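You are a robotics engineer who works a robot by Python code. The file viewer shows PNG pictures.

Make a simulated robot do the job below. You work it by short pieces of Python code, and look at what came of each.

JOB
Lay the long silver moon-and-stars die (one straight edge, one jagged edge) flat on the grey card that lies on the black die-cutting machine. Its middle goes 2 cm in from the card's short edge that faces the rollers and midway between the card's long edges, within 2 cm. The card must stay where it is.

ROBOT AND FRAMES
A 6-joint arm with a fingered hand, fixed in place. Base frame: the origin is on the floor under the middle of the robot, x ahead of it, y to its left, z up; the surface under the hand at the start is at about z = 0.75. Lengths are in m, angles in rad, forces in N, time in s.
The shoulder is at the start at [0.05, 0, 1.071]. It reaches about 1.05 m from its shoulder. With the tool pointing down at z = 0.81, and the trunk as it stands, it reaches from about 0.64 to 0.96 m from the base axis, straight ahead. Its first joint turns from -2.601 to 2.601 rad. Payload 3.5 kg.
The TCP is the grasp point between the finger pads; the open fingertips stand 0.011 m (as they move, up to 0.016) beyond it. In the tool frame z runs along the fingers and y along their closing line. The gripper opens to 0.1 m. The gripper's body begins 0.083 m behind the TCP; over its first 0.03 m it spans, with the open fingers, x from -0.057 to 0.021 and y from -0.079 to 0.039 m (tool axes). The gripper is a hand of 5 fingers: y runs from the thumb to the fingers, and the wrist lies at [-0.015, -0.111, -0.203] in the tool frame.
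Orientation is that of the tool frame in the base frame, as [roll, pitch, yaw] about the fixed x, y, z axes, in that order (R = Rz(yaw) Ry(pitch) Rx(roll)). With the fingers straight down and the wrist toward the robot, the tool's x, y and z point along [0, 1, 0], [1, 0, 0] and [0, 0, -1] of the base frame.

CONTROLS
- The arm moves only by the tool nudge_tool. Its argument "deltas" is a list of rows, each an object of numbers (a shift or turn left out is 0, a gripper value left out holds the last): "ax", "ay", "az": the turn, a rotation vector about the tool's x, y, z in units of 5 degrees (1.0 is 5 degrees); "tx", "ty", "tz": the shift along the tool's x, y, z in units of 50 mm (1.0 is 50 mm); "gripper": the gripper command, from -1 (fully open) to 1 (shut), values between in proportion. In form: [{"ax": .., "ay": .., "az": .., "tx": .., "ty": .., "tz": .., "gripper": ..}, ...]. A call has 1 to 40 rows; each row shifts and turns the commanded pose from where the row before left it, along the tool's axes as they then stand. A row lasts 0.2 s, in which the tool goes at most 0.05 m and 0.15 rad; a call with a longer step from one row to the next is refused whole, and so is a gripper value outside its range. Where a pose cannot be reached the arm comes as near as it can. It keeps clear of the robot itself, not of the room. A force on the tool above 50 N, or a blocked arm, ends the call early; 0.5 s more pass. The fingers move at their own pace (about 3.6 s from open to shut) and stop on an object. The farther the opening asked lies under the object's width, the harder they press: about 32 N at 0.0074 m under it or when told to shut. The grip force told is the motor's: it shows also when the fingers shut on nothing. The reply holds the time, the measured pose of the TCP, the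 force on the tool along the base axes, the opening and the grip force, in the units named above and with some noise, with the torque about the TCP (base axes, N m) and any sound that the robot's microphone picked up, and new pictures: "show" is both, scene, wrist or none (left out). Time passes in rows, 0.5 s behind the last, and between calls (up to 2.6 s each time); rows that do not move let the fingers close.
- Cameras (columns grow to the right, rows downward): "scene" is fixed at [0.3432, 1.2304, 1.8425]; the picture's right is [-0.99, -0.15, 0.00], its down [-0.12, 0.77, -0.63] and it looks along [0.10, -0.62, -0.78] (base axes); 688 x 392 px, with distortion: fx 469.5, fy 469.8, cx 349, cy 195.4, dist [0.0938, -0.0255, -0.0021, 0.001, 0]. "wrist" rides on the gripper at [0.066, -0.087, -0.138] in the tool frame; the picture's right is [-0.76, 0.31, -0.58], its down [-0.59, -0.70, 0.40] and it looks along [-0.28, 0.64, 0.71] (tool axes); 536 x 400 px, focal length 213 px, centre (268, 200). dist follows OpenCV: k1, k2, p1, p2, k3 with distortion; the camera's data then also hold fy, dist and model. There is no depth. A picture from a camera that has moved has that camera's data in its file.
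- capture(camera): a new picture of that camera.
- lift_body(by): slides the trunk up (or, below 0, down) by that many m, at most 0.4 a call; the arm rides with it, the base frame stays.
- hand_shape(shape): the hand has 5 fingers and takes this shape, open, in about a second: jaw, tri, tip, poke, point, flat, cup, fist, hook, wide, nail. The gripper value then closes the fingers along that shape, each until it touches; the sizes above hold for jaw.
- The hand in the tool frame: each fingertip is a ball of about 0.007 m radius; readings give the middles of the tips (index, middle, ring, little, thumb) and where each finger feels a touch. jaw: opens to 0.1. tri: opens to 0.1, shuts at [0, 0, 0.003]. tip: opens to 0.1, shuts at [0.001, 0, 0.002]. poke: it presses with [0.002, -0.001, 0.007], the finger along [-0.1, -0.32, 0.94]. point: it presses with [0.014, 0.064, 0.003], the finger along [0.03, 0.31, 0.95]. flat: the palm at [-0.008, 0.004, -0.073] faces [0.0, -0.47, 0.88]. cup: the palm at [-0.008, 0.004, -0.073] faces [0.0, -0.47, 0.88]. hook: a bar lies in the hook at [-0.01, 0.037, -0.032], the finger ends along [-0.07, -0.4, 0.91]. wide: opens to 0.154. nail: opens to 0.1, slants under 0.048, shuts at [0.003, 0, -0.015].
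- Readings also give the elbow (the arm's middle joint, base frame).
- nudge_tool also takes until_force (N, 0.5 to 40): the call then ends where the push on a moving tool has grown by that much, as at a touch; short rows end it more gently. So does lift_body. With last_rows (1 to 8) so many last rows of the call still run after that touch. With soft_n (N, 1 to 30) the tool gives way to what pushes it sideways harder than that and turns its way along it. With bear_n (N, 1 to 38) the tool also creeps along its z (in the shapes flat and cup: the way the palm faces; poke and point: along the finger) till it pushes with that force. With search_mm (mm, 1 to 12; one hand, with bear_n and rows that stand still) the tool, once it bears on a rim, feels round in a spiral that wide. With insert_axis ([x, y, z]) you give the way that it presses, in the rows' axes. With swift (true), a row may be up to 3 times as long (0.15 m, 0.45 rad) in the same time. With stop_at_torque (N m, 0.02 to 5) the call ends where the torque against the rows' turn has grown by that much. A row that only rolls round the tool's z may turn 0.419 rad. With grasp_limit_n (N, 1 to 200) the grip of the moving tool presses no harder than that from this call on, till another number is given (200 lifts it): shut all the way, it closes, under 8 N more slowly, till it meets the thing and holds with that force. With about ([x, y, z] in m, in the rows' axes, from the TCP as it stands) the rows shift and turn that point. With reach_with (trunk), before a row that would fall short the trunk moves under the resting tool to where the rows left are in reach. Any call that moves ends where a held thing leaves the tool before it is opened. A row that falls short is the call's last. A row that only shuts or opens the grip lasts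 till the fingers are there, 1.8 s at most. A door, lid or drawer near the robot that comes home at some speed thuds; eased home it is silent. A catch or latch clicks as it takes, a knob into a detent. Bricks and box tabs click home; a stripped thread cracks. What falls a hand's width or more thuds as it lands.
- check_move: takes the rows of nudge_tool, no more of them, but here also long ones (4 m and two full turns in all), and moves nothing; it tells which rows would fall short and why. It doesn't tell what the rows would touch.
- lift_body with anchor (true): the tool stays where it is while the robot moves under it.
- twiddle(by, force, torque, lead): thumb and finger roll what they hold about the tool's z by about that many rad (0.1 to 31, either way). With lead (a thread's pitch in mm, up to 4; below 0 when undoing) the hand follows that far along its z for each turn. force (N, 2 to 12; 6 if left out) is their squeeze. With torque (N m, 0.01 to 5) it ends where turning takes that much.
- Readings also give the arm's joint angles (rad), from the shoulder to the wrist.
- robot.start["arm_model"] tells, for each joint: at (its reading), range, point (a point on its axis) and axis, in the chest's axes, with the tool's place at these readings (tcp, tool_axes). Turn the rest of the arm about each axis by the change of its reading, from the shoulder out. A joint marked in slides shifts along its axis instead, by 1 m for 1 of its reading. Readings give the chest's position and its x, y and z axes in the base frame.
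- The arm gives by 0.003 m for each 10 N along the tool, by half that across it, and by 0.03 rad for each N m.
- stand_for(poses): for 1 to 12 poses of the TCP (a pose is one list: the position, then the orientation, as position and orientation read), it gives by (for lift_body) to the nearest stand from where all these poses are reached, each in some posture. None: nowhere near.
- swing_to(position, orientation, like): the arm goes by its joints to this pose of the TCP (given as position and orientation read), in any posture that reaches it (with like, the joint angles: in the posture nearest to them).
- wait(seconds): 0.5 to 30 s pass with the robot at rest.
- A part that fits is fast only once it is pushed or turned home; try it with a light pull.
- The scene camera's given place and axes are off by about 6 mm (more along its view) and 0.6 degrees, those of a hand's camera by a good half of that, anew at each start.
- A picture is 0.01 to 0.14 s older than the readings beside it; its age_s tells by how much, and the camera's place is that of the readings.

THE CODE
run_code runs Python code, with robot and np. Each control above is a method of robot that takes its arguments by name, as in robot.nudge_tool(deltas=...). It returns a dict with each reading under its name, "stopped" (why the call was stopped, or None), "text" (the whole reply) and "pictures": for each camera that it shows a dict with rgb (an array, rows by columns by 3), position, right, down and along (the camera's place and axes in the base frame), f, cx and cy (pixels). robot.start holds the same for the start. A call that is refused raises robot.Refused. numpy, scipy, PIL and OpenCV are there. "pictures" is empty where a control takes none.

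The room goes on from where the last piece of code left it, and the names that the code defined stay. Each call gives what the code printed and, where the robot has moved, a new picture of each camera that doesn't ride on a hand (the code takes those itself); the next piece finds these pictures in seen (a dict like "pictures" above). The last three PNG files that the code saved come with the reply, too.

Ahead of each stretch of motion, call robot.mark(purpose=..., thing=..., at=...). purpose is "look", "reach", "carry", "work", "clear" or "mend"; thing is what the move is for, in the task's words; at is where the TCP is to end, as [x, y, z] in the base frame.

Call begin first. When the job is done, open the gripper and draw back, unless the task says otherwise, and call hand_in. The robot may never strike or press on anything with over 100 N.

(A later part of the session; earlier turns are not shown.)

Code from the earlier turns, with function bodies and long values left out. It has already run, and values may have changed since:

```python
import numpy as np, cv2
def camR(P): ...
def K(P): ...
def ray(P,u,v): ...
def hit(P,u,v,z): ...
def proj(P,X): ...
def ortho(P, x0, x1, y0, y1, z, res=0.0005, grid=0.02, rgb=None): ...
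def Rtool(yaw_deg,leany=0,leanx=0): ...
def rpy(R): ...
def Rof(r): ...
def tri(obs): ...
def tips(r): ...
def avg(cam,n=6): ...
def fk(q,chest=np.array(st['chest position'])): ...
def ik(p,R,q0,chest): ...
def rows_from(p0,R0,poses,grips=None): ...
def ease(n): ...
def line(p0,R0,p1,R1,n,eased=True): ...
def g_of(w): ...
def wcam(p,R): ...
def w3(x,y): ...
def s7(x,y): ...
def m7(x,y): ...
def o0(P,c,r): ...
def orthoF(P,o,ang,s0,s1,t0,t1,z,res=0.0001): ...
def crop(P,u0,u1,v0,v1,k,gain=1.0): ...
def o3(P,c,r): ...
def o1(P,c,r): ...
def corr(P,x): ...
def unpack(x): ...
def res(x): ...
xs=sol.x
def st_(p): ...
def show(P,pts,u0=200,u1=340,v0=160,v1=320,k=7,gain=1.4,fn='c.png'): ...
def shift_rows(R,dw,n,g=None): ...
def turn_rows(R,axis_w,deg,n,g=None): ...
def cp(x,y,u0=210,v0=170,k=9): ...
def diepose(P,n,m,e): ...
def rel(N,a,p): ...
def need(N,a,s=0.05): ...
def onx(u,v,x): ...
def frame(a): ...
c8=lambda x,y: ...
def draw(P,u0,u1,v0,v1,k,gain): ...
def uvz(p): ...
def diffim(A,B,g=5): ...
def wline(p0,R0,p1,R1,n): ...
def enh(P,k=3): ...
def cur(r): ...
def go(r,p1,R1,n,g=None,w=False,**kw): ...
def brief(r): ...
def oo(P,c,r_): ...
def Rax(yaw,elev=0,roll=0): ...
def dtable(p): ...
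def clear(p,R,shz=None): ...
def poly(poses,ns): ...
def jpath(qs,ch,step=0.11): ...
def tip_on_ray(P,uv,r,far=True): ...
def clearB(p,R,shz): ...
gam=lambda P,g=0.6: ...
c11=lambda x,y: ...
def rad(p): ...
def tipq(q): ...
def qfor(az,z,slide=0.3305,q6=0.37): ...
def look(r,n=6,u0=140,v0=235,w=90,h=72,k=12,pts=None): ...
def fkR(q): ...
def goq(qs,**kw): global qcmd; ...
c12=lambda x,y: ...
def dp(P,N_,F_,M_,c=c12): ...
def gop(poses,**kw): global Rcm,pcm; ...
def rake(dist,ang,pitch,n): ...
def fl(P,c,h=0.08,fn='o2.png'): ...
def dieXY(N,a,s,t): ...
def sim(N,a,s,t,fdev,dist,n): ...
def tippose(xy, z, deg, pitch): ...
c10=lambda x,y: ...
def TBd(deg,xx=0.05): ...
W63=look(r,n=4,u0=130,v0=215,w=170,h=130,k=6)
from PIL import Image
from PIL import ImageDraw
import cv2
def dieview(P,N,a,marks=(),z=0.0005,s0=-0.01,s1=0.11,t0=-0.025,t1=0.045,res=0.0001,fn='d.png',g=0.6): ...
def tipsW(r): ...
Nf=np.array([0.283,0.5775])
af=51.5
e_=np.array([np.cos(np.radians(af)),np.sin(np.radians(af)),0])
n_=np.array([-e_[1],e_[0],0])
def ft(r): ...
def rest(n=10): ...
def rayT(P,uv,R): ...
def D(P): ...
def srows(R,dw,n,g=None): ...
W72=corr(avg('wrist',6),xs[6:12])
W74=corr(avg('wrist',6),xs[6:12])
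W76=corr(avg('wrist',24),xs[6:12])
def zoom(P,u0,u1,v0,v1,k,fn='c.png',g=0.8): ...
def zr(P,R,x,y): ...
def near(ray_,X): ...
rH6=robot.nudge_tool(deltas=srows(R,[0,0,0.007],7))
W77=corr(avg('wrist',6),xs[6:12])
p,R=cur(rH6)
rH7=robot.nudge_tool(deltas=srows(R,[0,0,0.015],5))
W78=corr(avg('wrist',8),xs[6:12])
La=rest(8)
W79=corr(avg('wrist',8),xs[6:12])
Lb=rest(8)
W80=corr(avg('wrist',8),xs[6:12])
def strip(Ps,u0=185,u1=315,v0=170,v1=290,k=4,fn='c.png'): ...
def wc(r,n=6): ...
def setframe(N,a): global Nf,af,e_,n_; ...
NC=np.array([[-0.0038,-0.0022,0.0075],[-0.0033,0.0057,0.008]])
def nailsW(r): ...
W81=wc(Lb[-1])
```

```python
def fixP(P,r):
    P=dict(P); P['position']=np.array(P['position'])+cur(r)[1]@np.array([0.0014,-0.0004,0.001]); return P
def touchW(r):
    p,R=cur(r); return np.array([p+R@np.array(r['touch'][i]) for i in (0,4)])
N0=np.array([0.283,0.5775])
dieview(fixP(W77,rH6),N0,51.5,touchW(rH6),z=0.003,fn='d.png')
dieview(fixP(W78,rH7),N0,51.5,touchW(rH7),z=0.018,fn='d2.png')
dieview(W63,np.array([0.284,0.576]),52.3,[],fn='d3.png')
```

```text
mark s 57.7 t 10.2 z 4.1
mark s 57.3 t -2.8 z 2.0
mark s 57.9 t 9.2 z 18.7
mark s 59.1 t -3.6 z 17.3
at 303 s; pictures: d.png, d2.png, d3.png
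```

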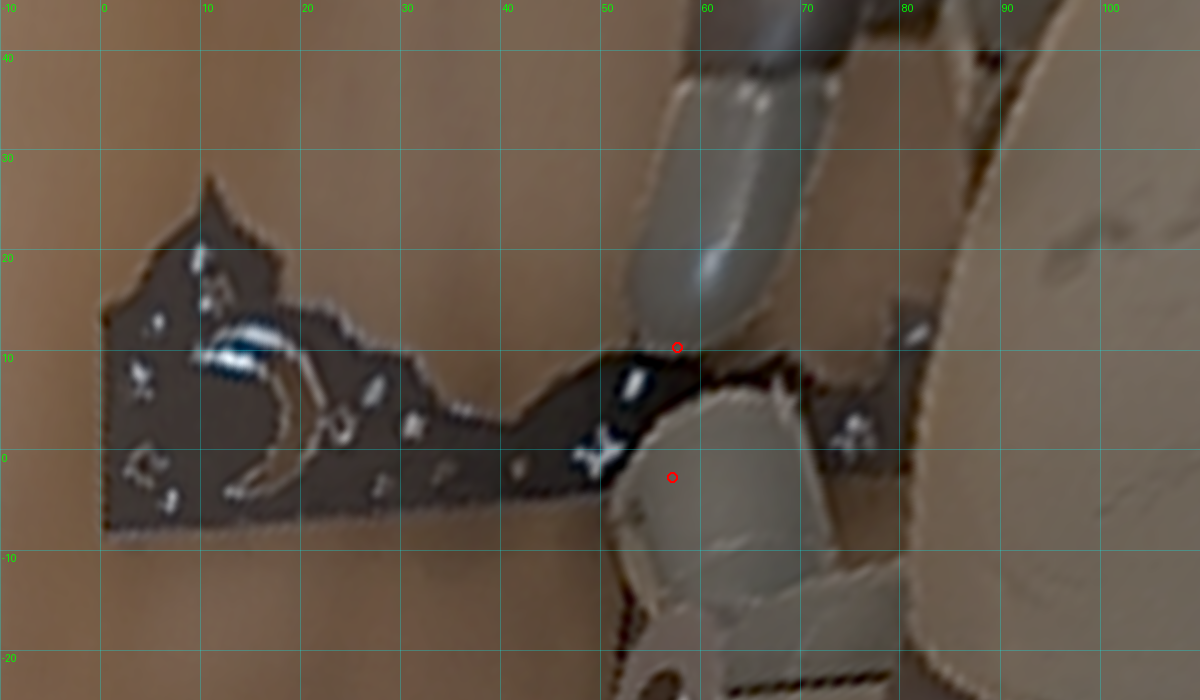

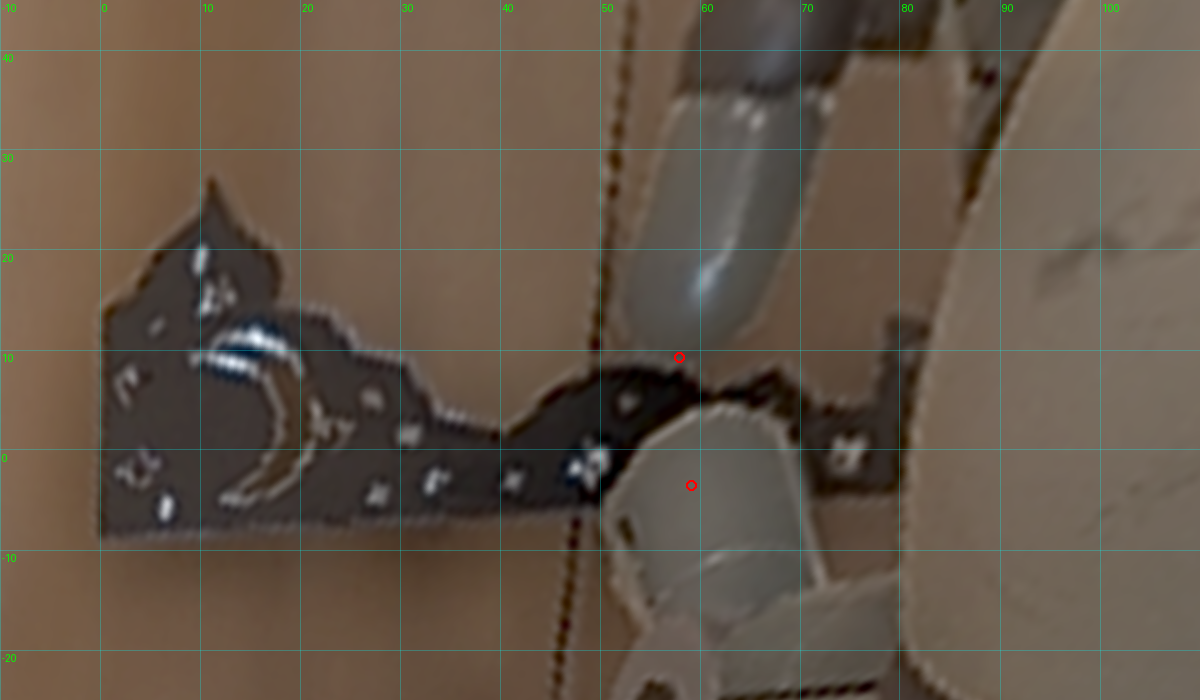

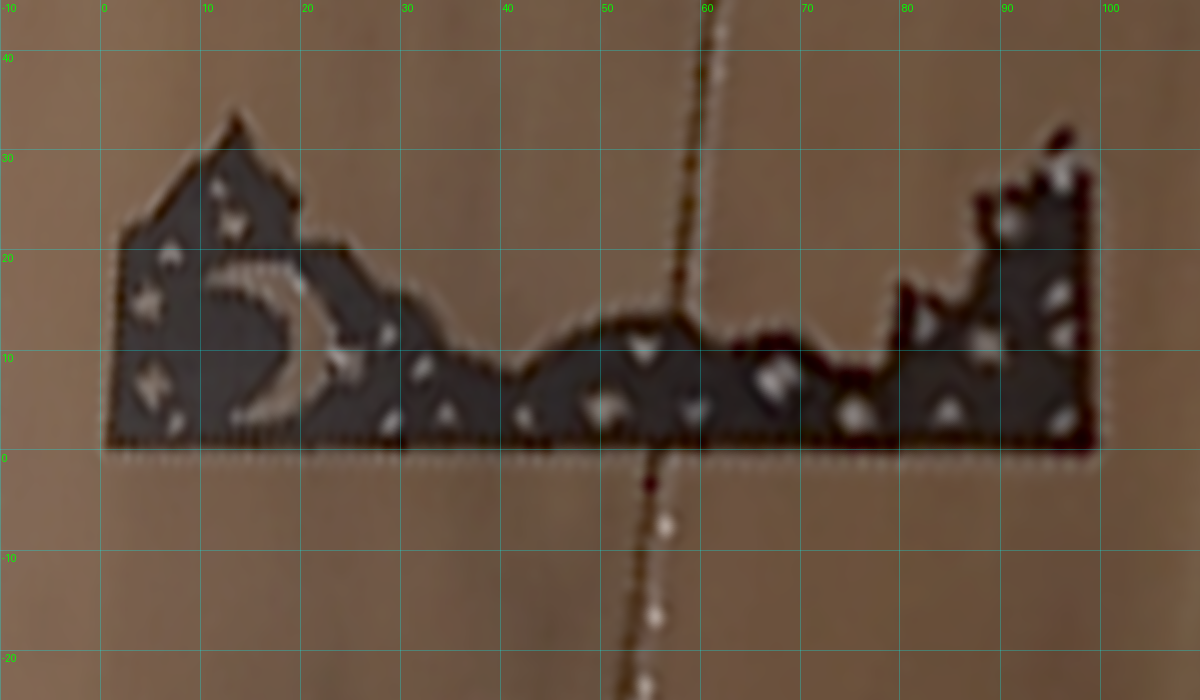

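```python
Rg=Rtool(144,-8,-1.3); print(Rg[2])
tgt=np.r_[Nf,0]+0.054*e_+0.0068*n_+[0,0,0.0035]
pt=tgt-Rg@np.array([-0.0005,0.0015,-0.007])
robot.mark(purpose='mend',thing='moon-and-stars die',at=[float(x) for x in pt-[0,0,0.0035]])
rI1=go(Lb[-1],pt,Rg,7,g=g_of(0.011)); brief(rI1); print(rI1['fingertips'],rI1['orientation'])
W82=wc(rI1); dieview(W82,Nf,af,nailsW(rI1))
```

```text
[-0.1392  0.0225 -0.99  ]
{'t': 304.8, 'position': [0.3096, 0.6237, -0.0039], 'ft_force': [0.3, 0.2, -0.3], 'gripper_width': 0.0104, 'finger_force': 0.1, 'joint angles': [-1.004, 1.127, 0.0, 0.236, 0.77, -1.087, -1.911]}
[[0.0038, 0.0127, -0.0146], [-0.0086, -0.012, -0.0329], [-0.0232, -0.0177, -0.0418], [-0.0328, -0.0163, -0.0491], [0.0018, -0.0128, -0.0153]] [3.114, 0.136, -2.203]
mark s 54.0 t 16.8 z 3.4
mark s 53.9 t -0.9 z 3.3
at 305 s; pictures: scene, d.png
```

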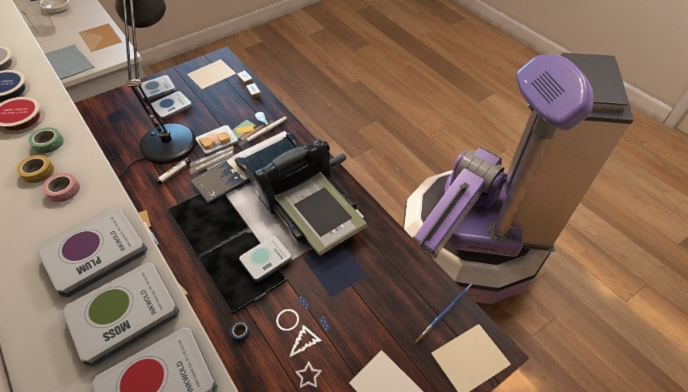

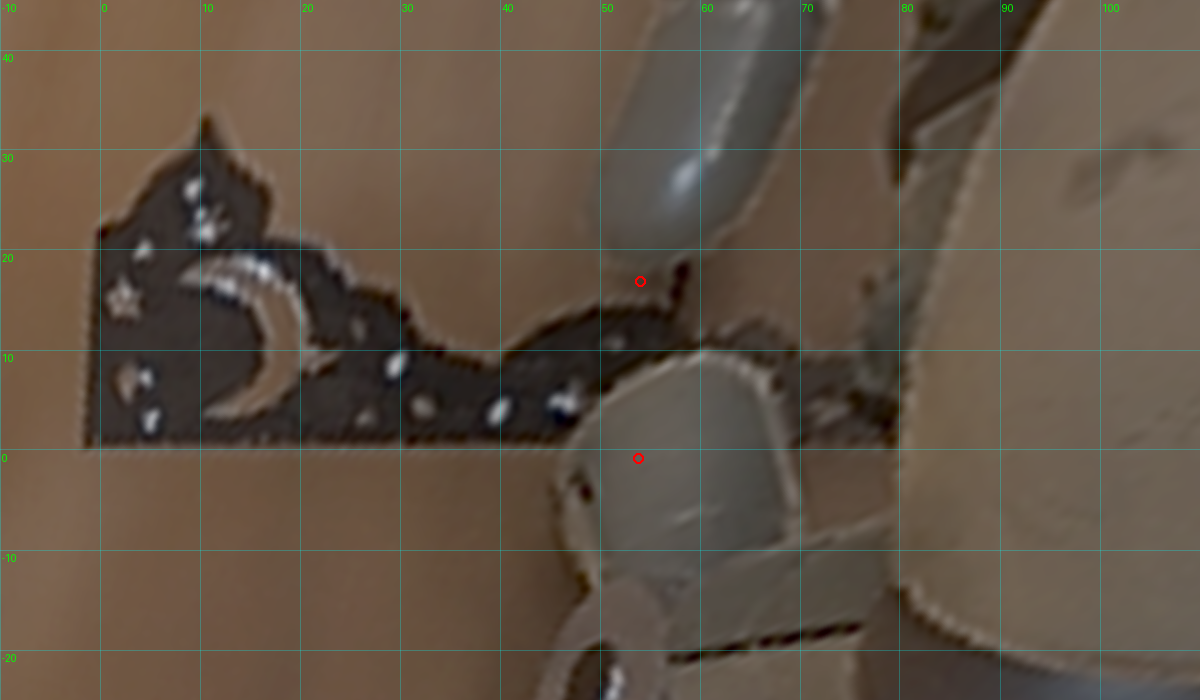

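```python
Rg=Rtool(144,8,-1.3); print(Rg[2])
tgt=np.r_[Nf,0]+0.052*e_+0.0065*n_+[0,0,0.003]
pt=tgt-Rg@np.array([-0.0005,0.0015,-0.007])
rI2=go(rI1,pt,Rg,5); brief(rI2); print(rI2['fingertips'],rI2['orientation'])
W83=wc(rI2); dieview(W83,Nf,af,nailsW(rI2))
```

```text
[ 0.1392  0.0225 -0.99  ]
{'t': 306.1, 'position': [0.3087, 0.6202, -0.0033], 'ft_force': [0.0, 0.4, 0.6], 'gripper_width': 0.0104, 'finger_force': 0.1, 'joint angles': [-0.998, 1.152, 0.0, 0.281, 0.703, -1.307, -1.71]}
[[0.0038, 0.0127, -0.0146], [-0.0086, -0.012, -0.0329], [-0.0232, -0.0177, -0.0418], [-0.0328, -0.0163, -0.0491], [0.0018, -0.0128, -0.0153]] [3.119, -0.126, -2.202]
mark s 52.5 t 15.6 z 4.0
mark s 52.3 t -2.0 z 3.6
at 306 s; pictures: scene, d.png
```

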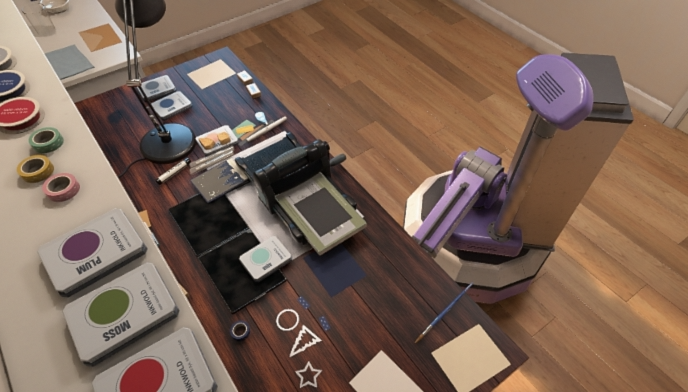

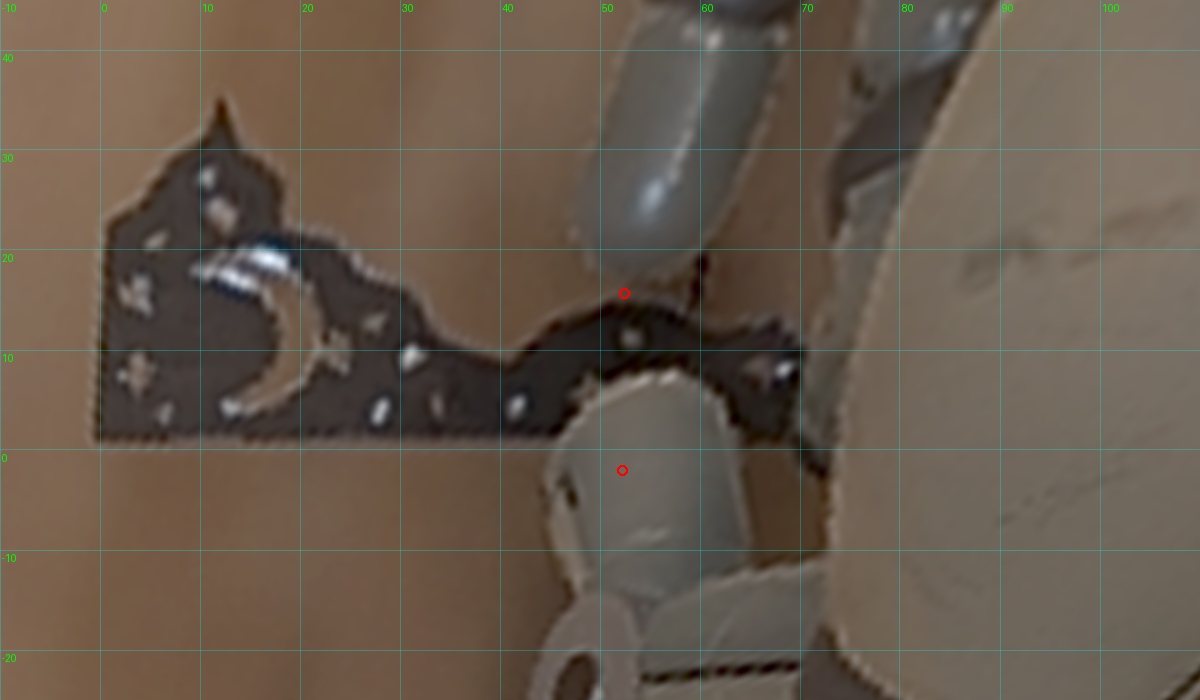

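```python
p,R=cur(rI2)
rows=srows(R,0.0005*e_+0.0016*n_+[0,0,-0.0012],2)+srows(R,[0,0,-0.006],10)
rI3=robot.nudge_tool(deltas=rows,until_force=3); brief(rI3)
rI4=robot.nudge_tool(deltas=[{'tx':0}]*4,bear_n=8); brief(rI4)
LI=rest(5)
W84=wc(LI[-1]); dieview(W84,Nf,af,nailsW(LI[-1]))
```

```text
{'t': 308.7, 'position': [0.3077, 0.6209, -0.0062], 'ft_force': [-0.5, 0.7, 2.6], 'gripper_width': 0.0109, 'finger_force': 0.0, 'touch': [None, None, None, None, [-0.0023, -0.0155, -0.0082]], 'joint angles': [-1.0, 1.148, 0.0, 0.283, 0.703, -1.304, -1.71], 'stopped': "stopped in row 10: the force on the tool changed by as much as was asked; the commanded pose now lies on the row's line, as far along as the tool got"}
{'t': 309.7, 'position': [0.3095, 0.6206, -0.0079], 'ft_force': [-0.1, 2.0, 7.3], 'gripper_width': 0.0117, 'finger_force': 0.1, 'touch': [[0.0058, 0.0114, -0.0067], None, None, None, [-0.0017, -0.0139, -0.0082]], 'joint angles': [-1.0, 1.147, 0.0, 0.283, 0.702, -1.302, -1.712]}
F tool [ 0.814  -0.0079 -9.015 ] T tool [ 0.14   -0.0173 -0.0019] sd T [0.0223 0.0117 0.0141]
tips tool mm [[  3.8   12.7  -14.6 ]
 [  1.56 -12.58 -15.42]]
tips world [[0.2967 0.6263 0.0085]
 [0.3184 0.6132 0.0086]] w 0.011359999999999999 ff 0.08
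touch 4 5 rel [-3.68 -1.62  7.88] sd [0.36  0.395 0.706]
mark s 52.1 t 16.7 z 0.7
mark s 52.1 t -0.8 z 0.2
at 312 s; pictures: scene, d.png
```

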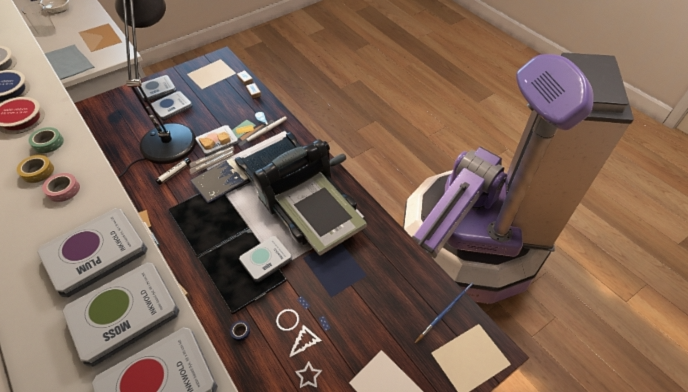

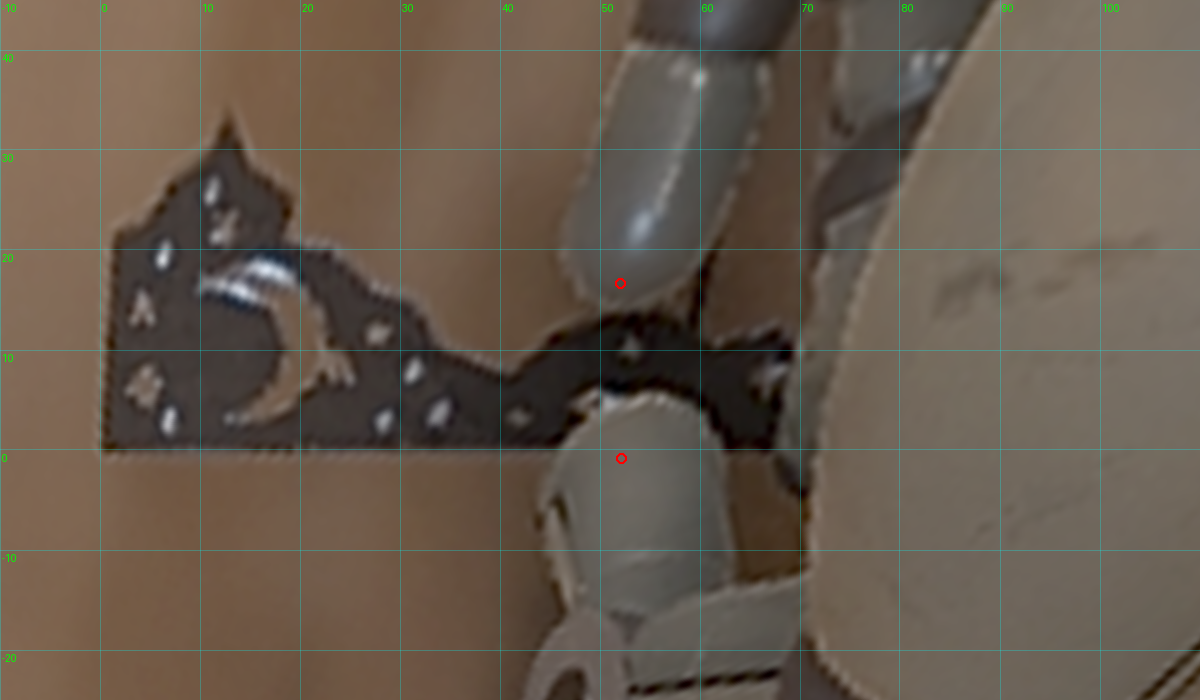

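```python
rI5=robot.nudge_tool(deltas=[{'ax':0.13}]*2+[{'tx':0}]*3,bear_n=9,about=[0,0,-0.007]); brief(rI5); print(rI5['orientation'])
LI=rest(5)
```

```text
{'t': 313.8, 'position': [0.3091, 0.621, -0.0094], 'ft_force': [0.9, -0.1, 4.5], 'gripper_width': 0.0084, 'finger_force': 1.1, 'touch': [[0.0058, 0.0078, -0.0084], None, None, None, [-0.0017, -0.0107, -0.0092]], 'joint angles': [-1.007, 1.15, 0.0, 0.284, 0.679, -1.302, -1.696]}
[-3.137, -0.135, -2.204]
F tool [ 0.7506 -0.9539 -5.1121] T tool [ 0.0022  0.0028 -0.0199] sd T [0.0075 0.0214 0.0141]
tips tool mm [[  4.2   10.52 -16.18]
 [  2.04 -10.9  -16.66]]
tips world [[0.2992 0.6258 0.0073]
 [0.3178 0.6149 0.0075]] w 0.0086 ff 0.72
touch 0 5 rel [ 1.6  -2.44  8.28] sd [0.8967 0.7026 0.3521]
touch 4 5 rel [-3.94  2.28  7.94] sd [0.3162 1.4483 0.2786]
at 316 s; pictures: scene
```

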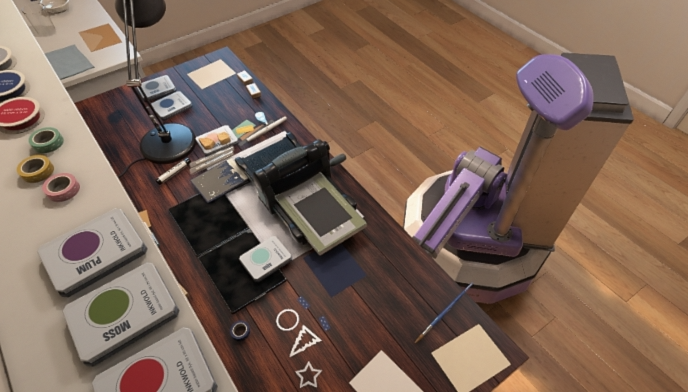

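```python
def ser(L):
    for r in L:
        T=np.array(r['fingertips']); s=''
        for i in (0,4):
            if 'touch' in r and r['touch'][i] is not None: s+=' %d:'%i+str(np.round((np.array(r['touch'][i])-T[i])*1000,1))
        print(r['t'],T[0]*1000,T[4]*1000,s,'ff',r['finger_force'],'w',r['gripper_width'],'Fz',r.get('mean force',r['ft_force'])[2],r['stopped'] or '')
ser([rI5]+LI)
W85=wc(LI[-1]); dieview(W85,Nf,af,nailsW(LI[-1]))
```

```text
313.8 [  4.5   9.8 -15.7] [  2.  -11.5 -17.1]  0:[ 1.3 -2.   7.3] 4:[-3.7  0.8  7.9] ff 1.1 w 0.0084 Fz 7.09 
314.3 [  4.5   9.8 -15.7] [  2.8 -11.  -17.4]  0:[-0.1 -2.8  8.1] 4:[-4.6  3.8  8.4] ff 0.7 w 0.0069 Fz 4.67 
314.8 [  4.5   9.8 -15.7] [  2.  -11.7 -16.1]  0:[ 1.9 -2.2  8.1] 4:[-4.4  0.3  7.9] ff 0.8 w 0.0094 Fz 4.35 
315.3 [  4.   11.  -16.5] [  1.8 -10.6 -16.6]  0:[ 1.3 -2.3  8. ] 4:[-3.5  2.7  7.8] ff 1.2 w 0.0089 Fz 5.56 
315.8 [  4.   11.  -16.5] [  1.8 -10.6 -16.6]  0:[ 3.  -2.1  8.8] 4:[-3.3  2.4  7.9] ff 0.0 w 0.0089 Fz 5.67 
316.3 [  4.   11.  -16.5] [  1.8 -10.6 -16.6]  0:[ 1.9 -2.8  8.4] 4:[-3.9  2.2  7.7] ff 0.9 w 0.0089 Fz 5.59 
mark s 53.3 t 14.3 z -0.3
mark s 53.7 t 0.5 z -0.9
at 316 s; pictures: d.png
```

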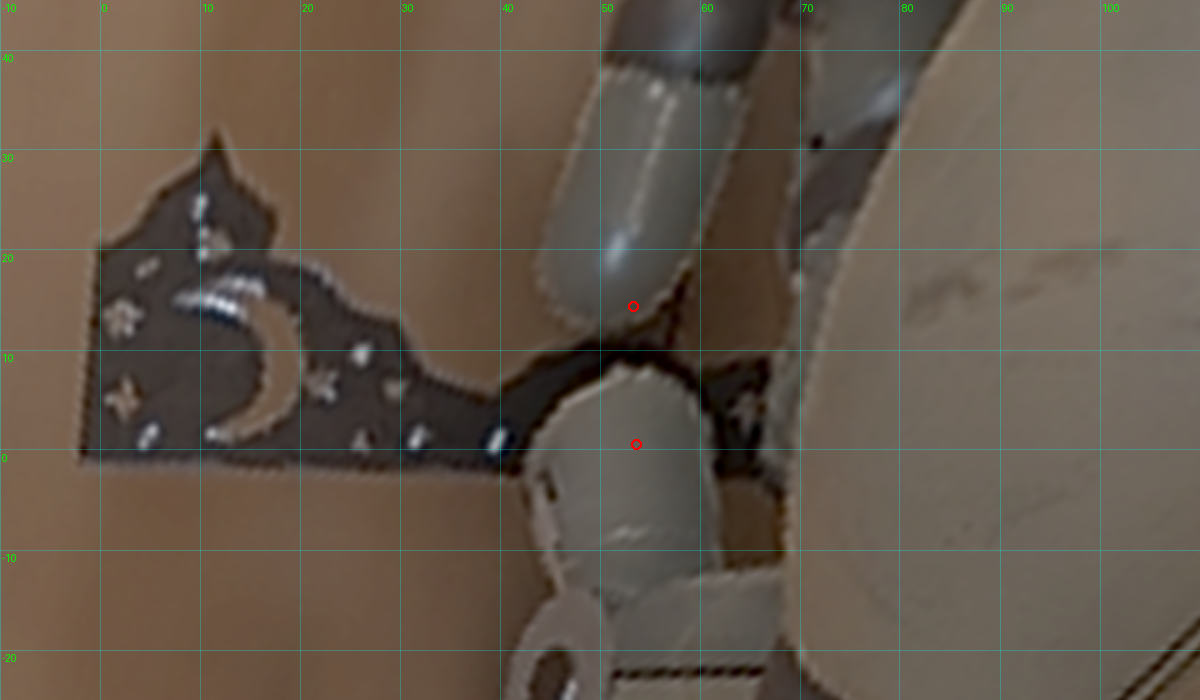

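```python
rI6=robot.nudge_tool(deltas=[{'tx':0}]*3+[{'gripper':g_of(0.004)}]+[{'tx':0}]*4,bear_n=9,grasp_limit_n=3)
LI=rest(4); ser([rI6]+LI)
W86=wc(LI[-1]); nw=nailsW(LI[-1]); dieview(W86,Nf,af,nw,z=nw[:,2].mean())
```

```text
F tool [-0.1473  3.0599 -9.2082] T tool [0.02   0.0148 0.0482] sd T [0.0148 0.0043 0.0112]
tips tool mm [[  3.9   9.  -15. ]
 [  3.1  -8.9 -18.3]]
tips world [[0.2998 0.6251 0.0062]
 [0.3149 0.6156 0.0093]] w 0.0042 ff 1.875
touch 0 4 rel [ 0.4   -1.775  6.   ] sd [0.3742 0.4437 0.3   ]
touch 4 4 rel [-5.1    0.8    8.675] sd [0.6519 0.1871 0.2487]
318.1 [  3.9   9.  -15. ] [  3.1  -8.9 -18.3]  0:[ 0.8 -2.2  5.3] 4:[-5.1  0.5  8.2] ff 3.1 w 0.0043 Fz 8.34 
318.6 [  3.9   9.  -15. ] [  3.1  -8.9 -18.3]  0:[ 0.2 -2.3  5.7] 4:[-5.7  1.1  8.6] ff 2.0 w 0.0042 Fz 9.25 
319.1 [  3.9   9.  -15. ] [  3.1  -8.9 -18.3]  0:[ 0.  -2.1  5.7] 4:[-5.8  0.7  8.5] ff 1.9 w 0.0042 Fz 9.28 
319.6 [  3.9   9.  -15. ] [  3.1  -8.9 -18.3]  0:[ 1.  -1.5  6.3] 4:[-4.4  0.6  8.5] ff 1.6 w 0.0042 Fz 9.03 
320.2 [  3.9   9.  -15. ] [  3.1  -8.9 -18.3]  0:[ 0.4 -1.2  6.3] 4:[-4.5  0.8  9.1] ff 2.0 w 0.0042 Fz 8.86 
mark s 52.8 t 13.2 z -1.8
mark s 52.5 t 3.2 z 1.0
at 320 s; pictures: scene, d.png
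```

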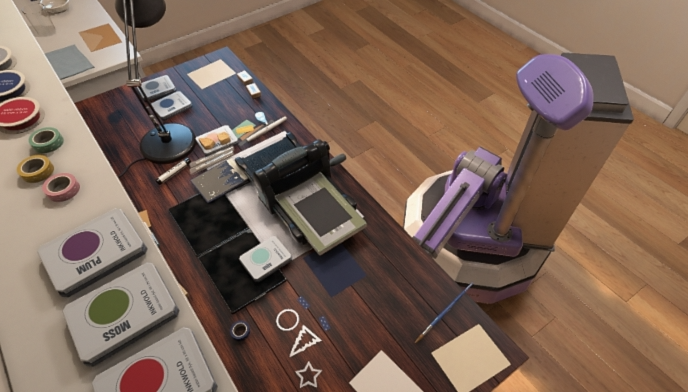

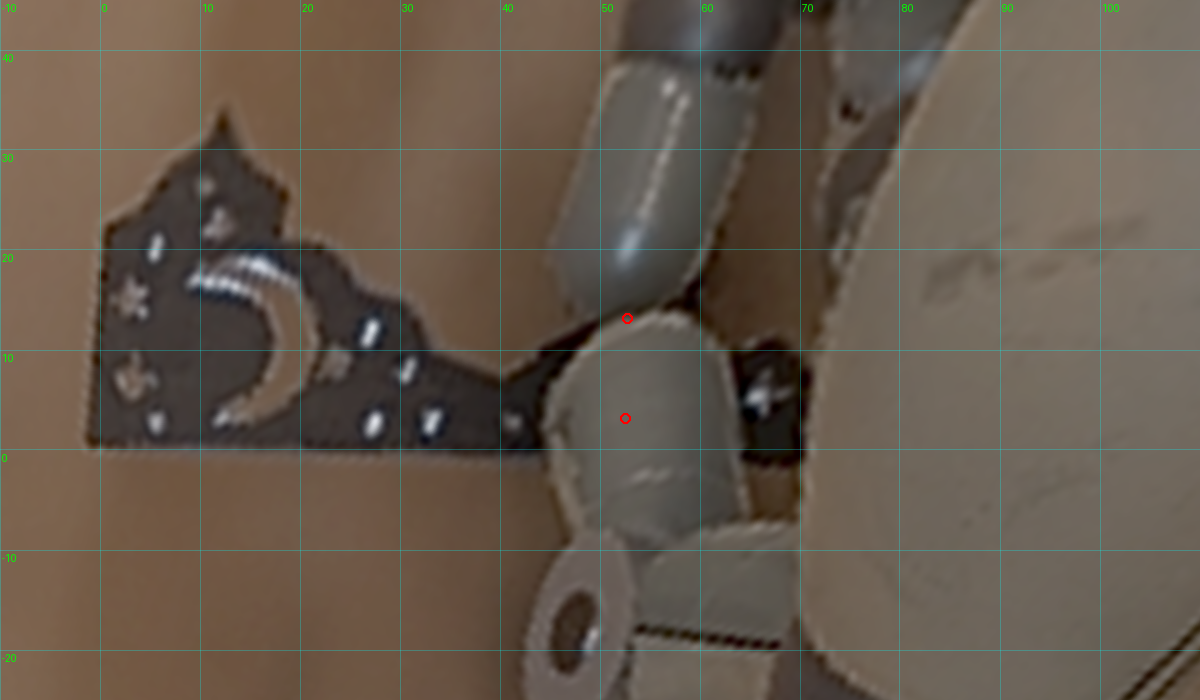

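```python
p,R=cur(LI[-1])
rI7=robot.nudge_tool(deltas=srows(R,[0,0,0.0065],6)); ser([rI7]); print(rI7['position'])
W87=wc(rI7); nw=nailsW(rI7); dieview(W87,Nf,af,nw)
strip([W85,W86,W87],k=5)
```

```text
321.6 [  3.9   9.  -15. ] [  3.4 -10.3 -14.9]  ff 0.2 w 0.0034 Fz 0.1 stopped in row 6: the held thing left the tool; the commanded pose is now the measured one
[0.3074, 0.6205, -0.0055]
mark s 51.7 t 13.4 z 1.9
mark s 50.6 t 2.0 z 1.3
at 322 s; pictures: scene, d.png, c.png
```

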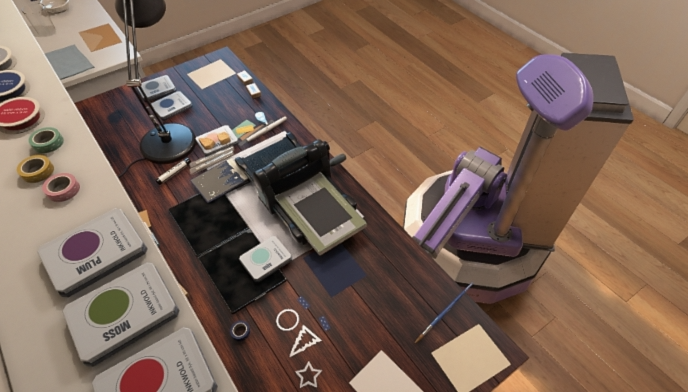

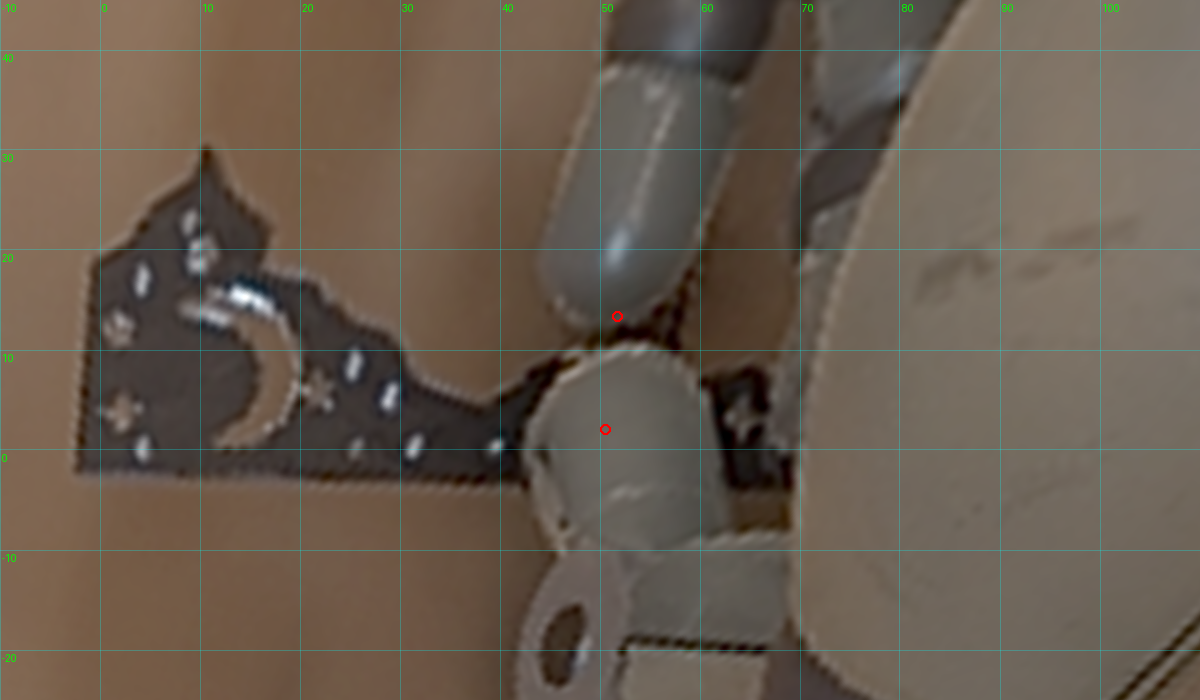

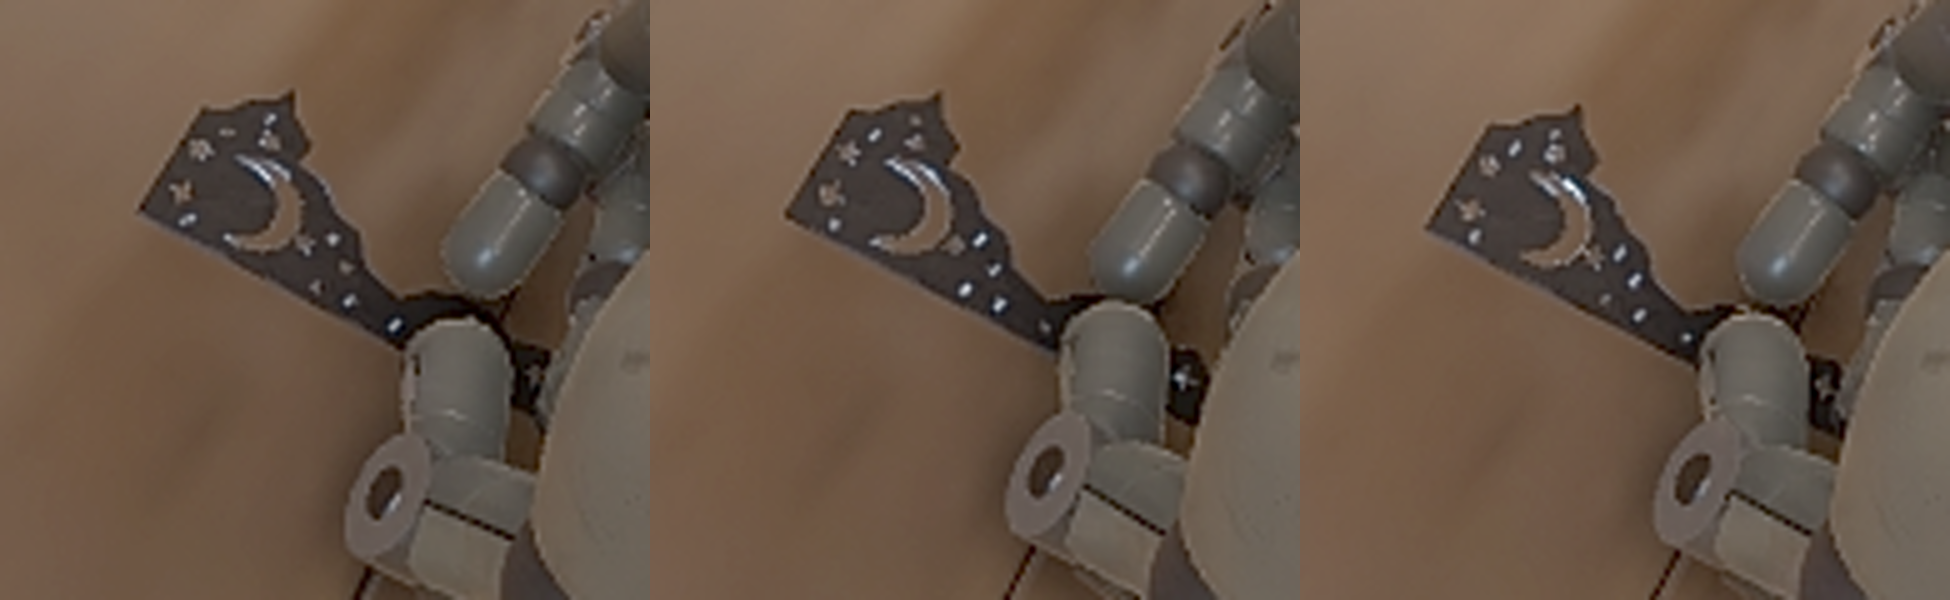

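```python
def strip2(Ps,names,u0=245,u1=305,v0=195,v1=295,k=4,fn='c.png'):
    ims=[]
    for P,nm in zip(Ps,names):
        I=Image.fromarray(cv2.resize(np.uint8(np.clip(np.float32(gam(P))*1.5,0,255))[v0:v1,u0:u1],None,fx=k,fy=k,interpolation=cv2.INTER_CUBIC)); d=ImageDraw.Draw(I,'RGBA')
        for y in range(0,I.height,10*k): d.line([(0,y),(I.width,y)],fill=(0,255,255,70))
        for x in range(0,I.width,10*k): d.line([(x,0),(x,I.height)],fill=(0,255,255,70))
        d.text((2,2),nm,fill=(0,255,0)); ims.append(np.array(I))
    Image.fromarray(np.hstack(ims)).save(fn)
strip2([W83,W84,W85,W86,W87],['free .011','thumb 9N','both 5N','over','free .004'],k=6)
strip2([W72,W74,W76,W77,W80],['free .0075','9N','pinch 10N','air','free .004'],k=6,fn='c2.png')
```

```text
at 322 s; pictures: c.png, c2.png
```

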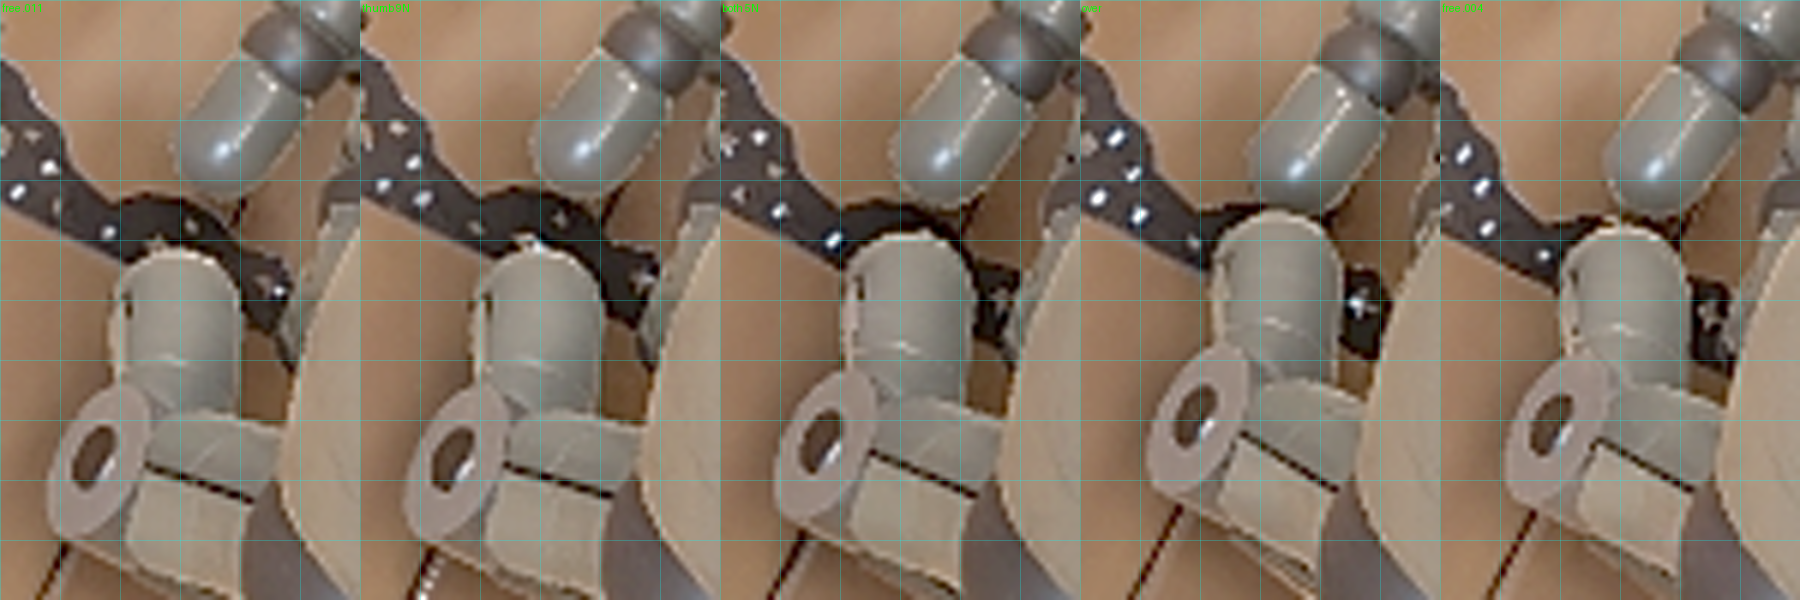

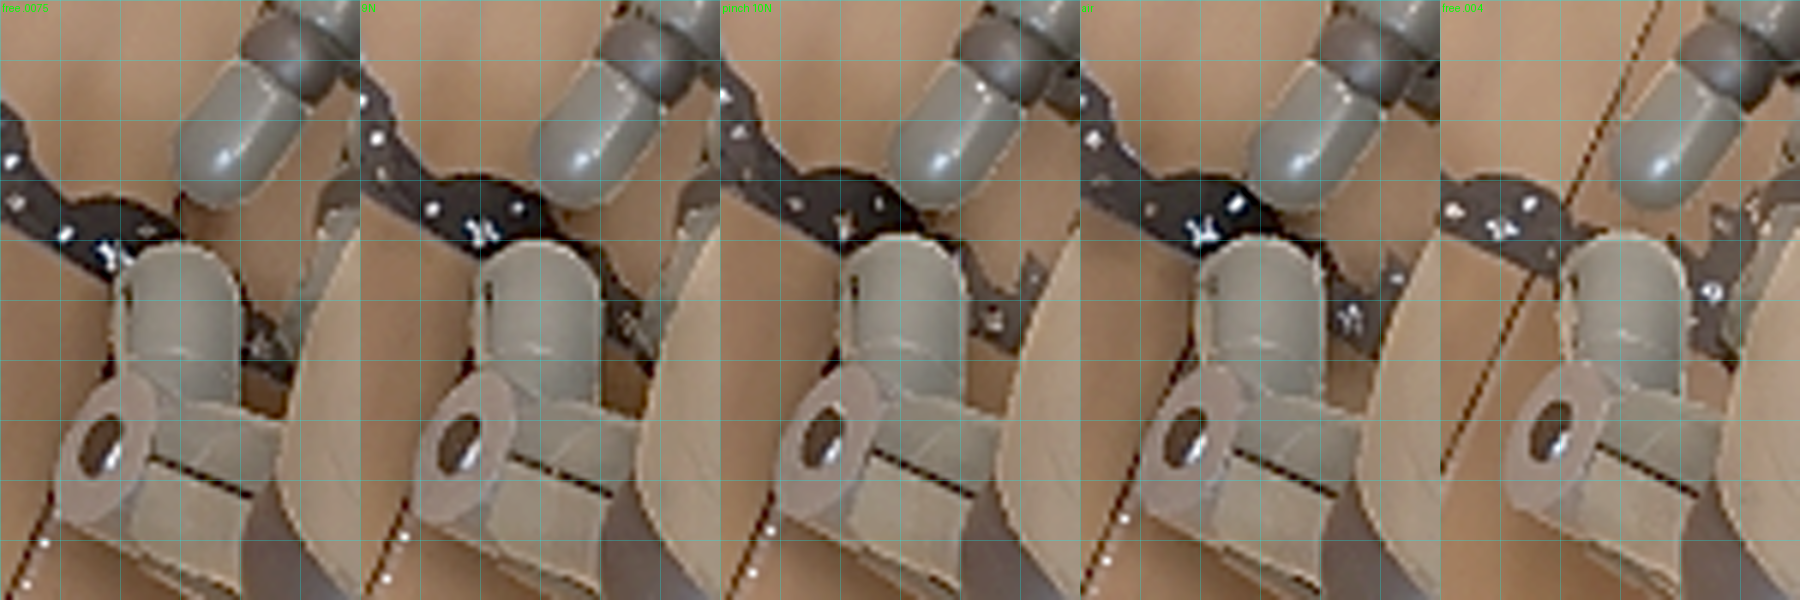

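```python
from scipy.spatial.transform import Rotation as Rot
chN=np.array(rI7['chest position']); print(chN)
for yaw in (115,130):
  for ly in (8,0,-8):
    Rl=Rtool(yaw,ly,0); pl=np.array([0.215,0.60,0.745])
    s_=robot.stand_for(poses=[list(map(float,pl))+list(map(float,rpy(Rl)))])
    print(yaw,ly,s_['text'].replace('\n',' | ')[:120], ik(pl,Rl,np.array([-1.1,1.6,0,0.1,0.6,-1.5,-1.3]),chN+[0,0,0.4]))
```

```text
[-0.001   0.001   0.5032]
115 8 by: 0.2 [-1.116   1.6396  0.      0.0973  0.5869 -1.3326 -0.8954]
115 0 by: 0.1 [-1.1479  1.6496  0.      0.0761  0.5037 -1.2365 -0.9256]
115 -8 by: 0.1 [-1.1827  1.653   0.      0.055   0.4165 -1.1342 -0.9477]
130 8 by: 0.2 [-1.1069  1.6361 -0.      0.1279  0.642  -1.4862 -1.1211]
130 0 by: 0.2 [-1.1261  1.646  -0.      0.1025  0.5917 -1.3814 -1.1773]
130 -8 by: 0.1 [-1.1473  1.6497  0.      0.0769  0.5439 -1.269  -1.2309]
at 322 s; pictures: scene
```

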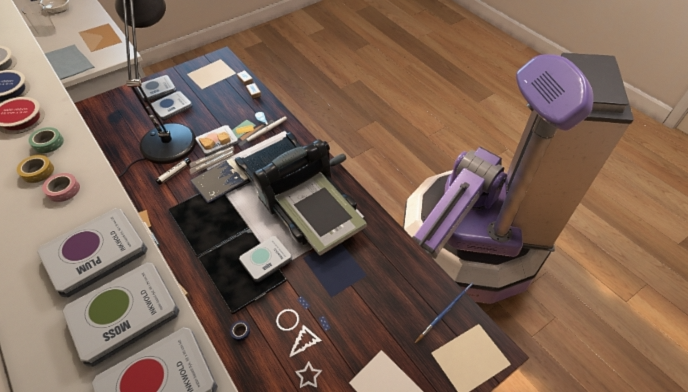

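```python
p,R=cur(rI7); print(rI7['orientation'])
Rg=Rtool(142.5,8,-0.7)
pt=p-0.0016*n_+0.001*e_+[0,0,0.0005]
rJ1=go(rI7,pt,Rg,4,g=g_of(0.011),grasp_limit_n=1.5); ser([rJ1]); print(rJ1['position'],rJ1['orientation'])
rJ1=robot.wait(seconds=0.5); ser([rJ1])
W88=wc(rJ1); dieview(W88,Nf,af,nailsW(rJ1))
```

```text
[3.141, -0.136, -2.203]
322.8 [  4.   11.6 -15.7] [  3.  -12.9 -14.7]  ff 0.1 w 0.0099 Fz -0.1 
[0.3101, 0.6204, -0.0068] [3.131, -0.138, -2.225]
323.3 [  4.   11.6 -15.7] [  3.  -12.9 -14.7]  ff 0.0 w 0.0099 Fz 0.07 
mark s 53.5 t 13.5 z 1.4
mark s 51.8 t -3.0 z -0.3
at 323 s; pictures: scene, d.png
```

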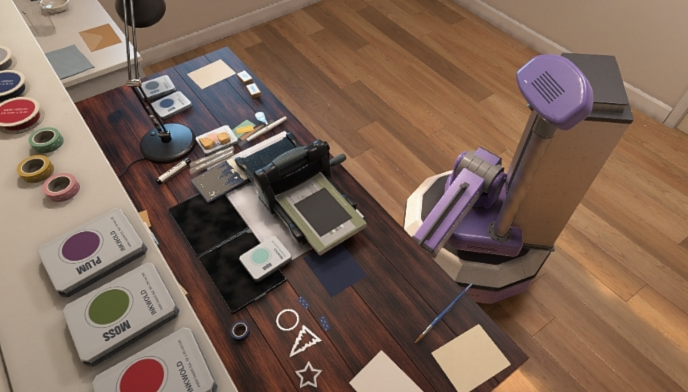

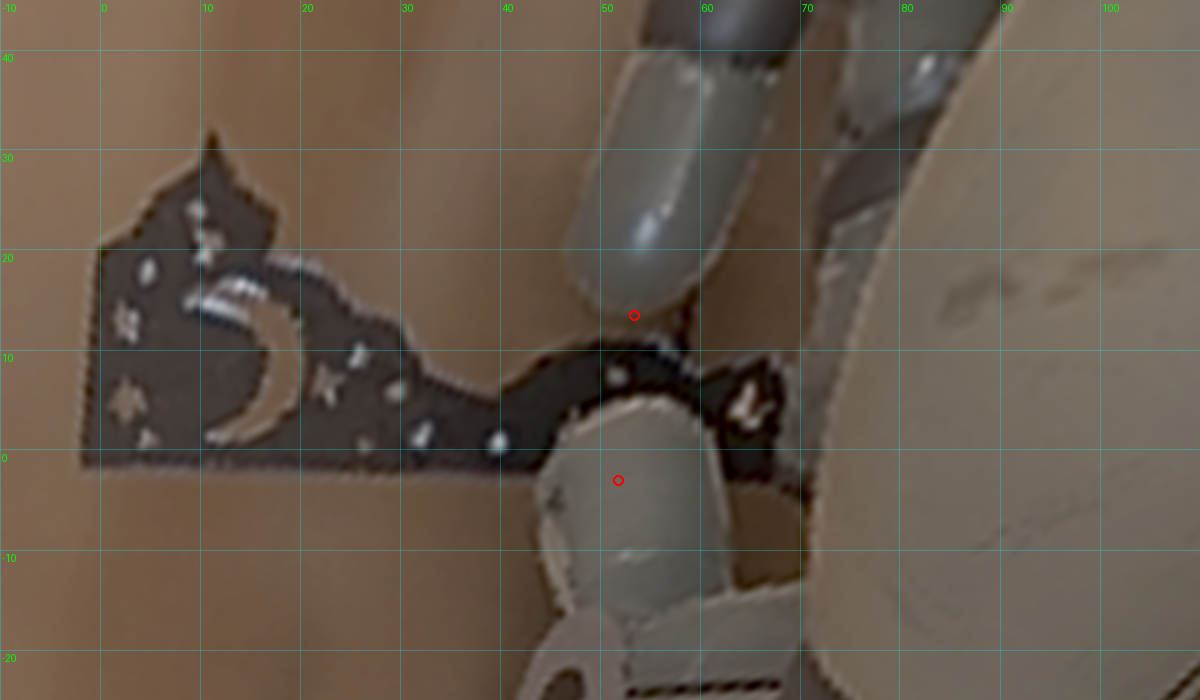

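```python
p,R=cur(rJ1)
rJ2=robot.nudge_tool(deltas=srows(R,[0,0,-0.003],6),until_force=2.5); ser([rJ2])
rJ3=robot.nudge_tool(deltas=[{'tx':0}]*4,bear_n=5); ser([rJ3])
LJ=rest(4); ser(LJ)
W89=wc(LJ[-1]); nw=nailsW(LJ[-1]); dieview(W89,Nf,af,nw)
```

```text
325.0 [  4.   11.6 -15.7] [  3.  -12.9 -14.7]  4:[-4.7 -2.4  7.5] ff 0.0 w 0.0104 Fz 0.9 stopped in row 6: the force on the tool changed by as much as was asked; the commanded pose now lies on the row's line, as far along as the tool got
325.9 [  4.   11.6 -15.7] [  3.  -12.9 -14.7]  4:[-4.5 -1.5  7. ] ff 0.1 w 0.0109 Fz 4.12 
F tool [ 2.004  -0.4034 -5.4467] T tool [ 0.068  -0.0194  0.0218] sd T [0.0277 0.0303 0.0238]
tips tool mm [[  4.3    12.65  -15.325]
 [  3.05  -13.6   -15.025]]
tips world [[0.2989 0.6254 0.0094]
 [0.3204 0.6104 0.0088]] w 0.011675000000000001 ff 0.025
touch 0 1 rel [ 1.6   -2.05   9.025] sd [0. 0. 0.]
touch 4 4 rel [-5.225 -1.4    7.2  ] sd [0.4969 0.255  0.2385]
326.4 [  4.   11.6 -15.7] [  3.2 -13.6 -16. ]  0:[ 1.9 -1.   9.4] 4:[-5.3 -1.3  8.3] ff 0.0 w 0.0116 Fz 4.46 
326.9 [  4.4  13.  -15.2] [  3.  -13.6 -14.7]  4:[-4.7 -1.1  7.2] ff 0.1 w 0.0117 Fz 5.68 
327.4 [  4.4  13.  -15.2] [  3.  -13.6 -14.7]  4:[-4.9 -1.4  6.6] ff 0.0 w 0.0117 Fz 6.41 
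328.0 [  4.4  13.  -15.2] [  3.  -13.6 -14.7]  4:[-6.  -1.8  6.7] ff 0.0 w 0.0117 Fz 6.11 
mark s 52.5 t 14.4 z 1.5
mark s 51.0 t -4.2 z 0.3
at 328 s; pictures: scene, d.png
```

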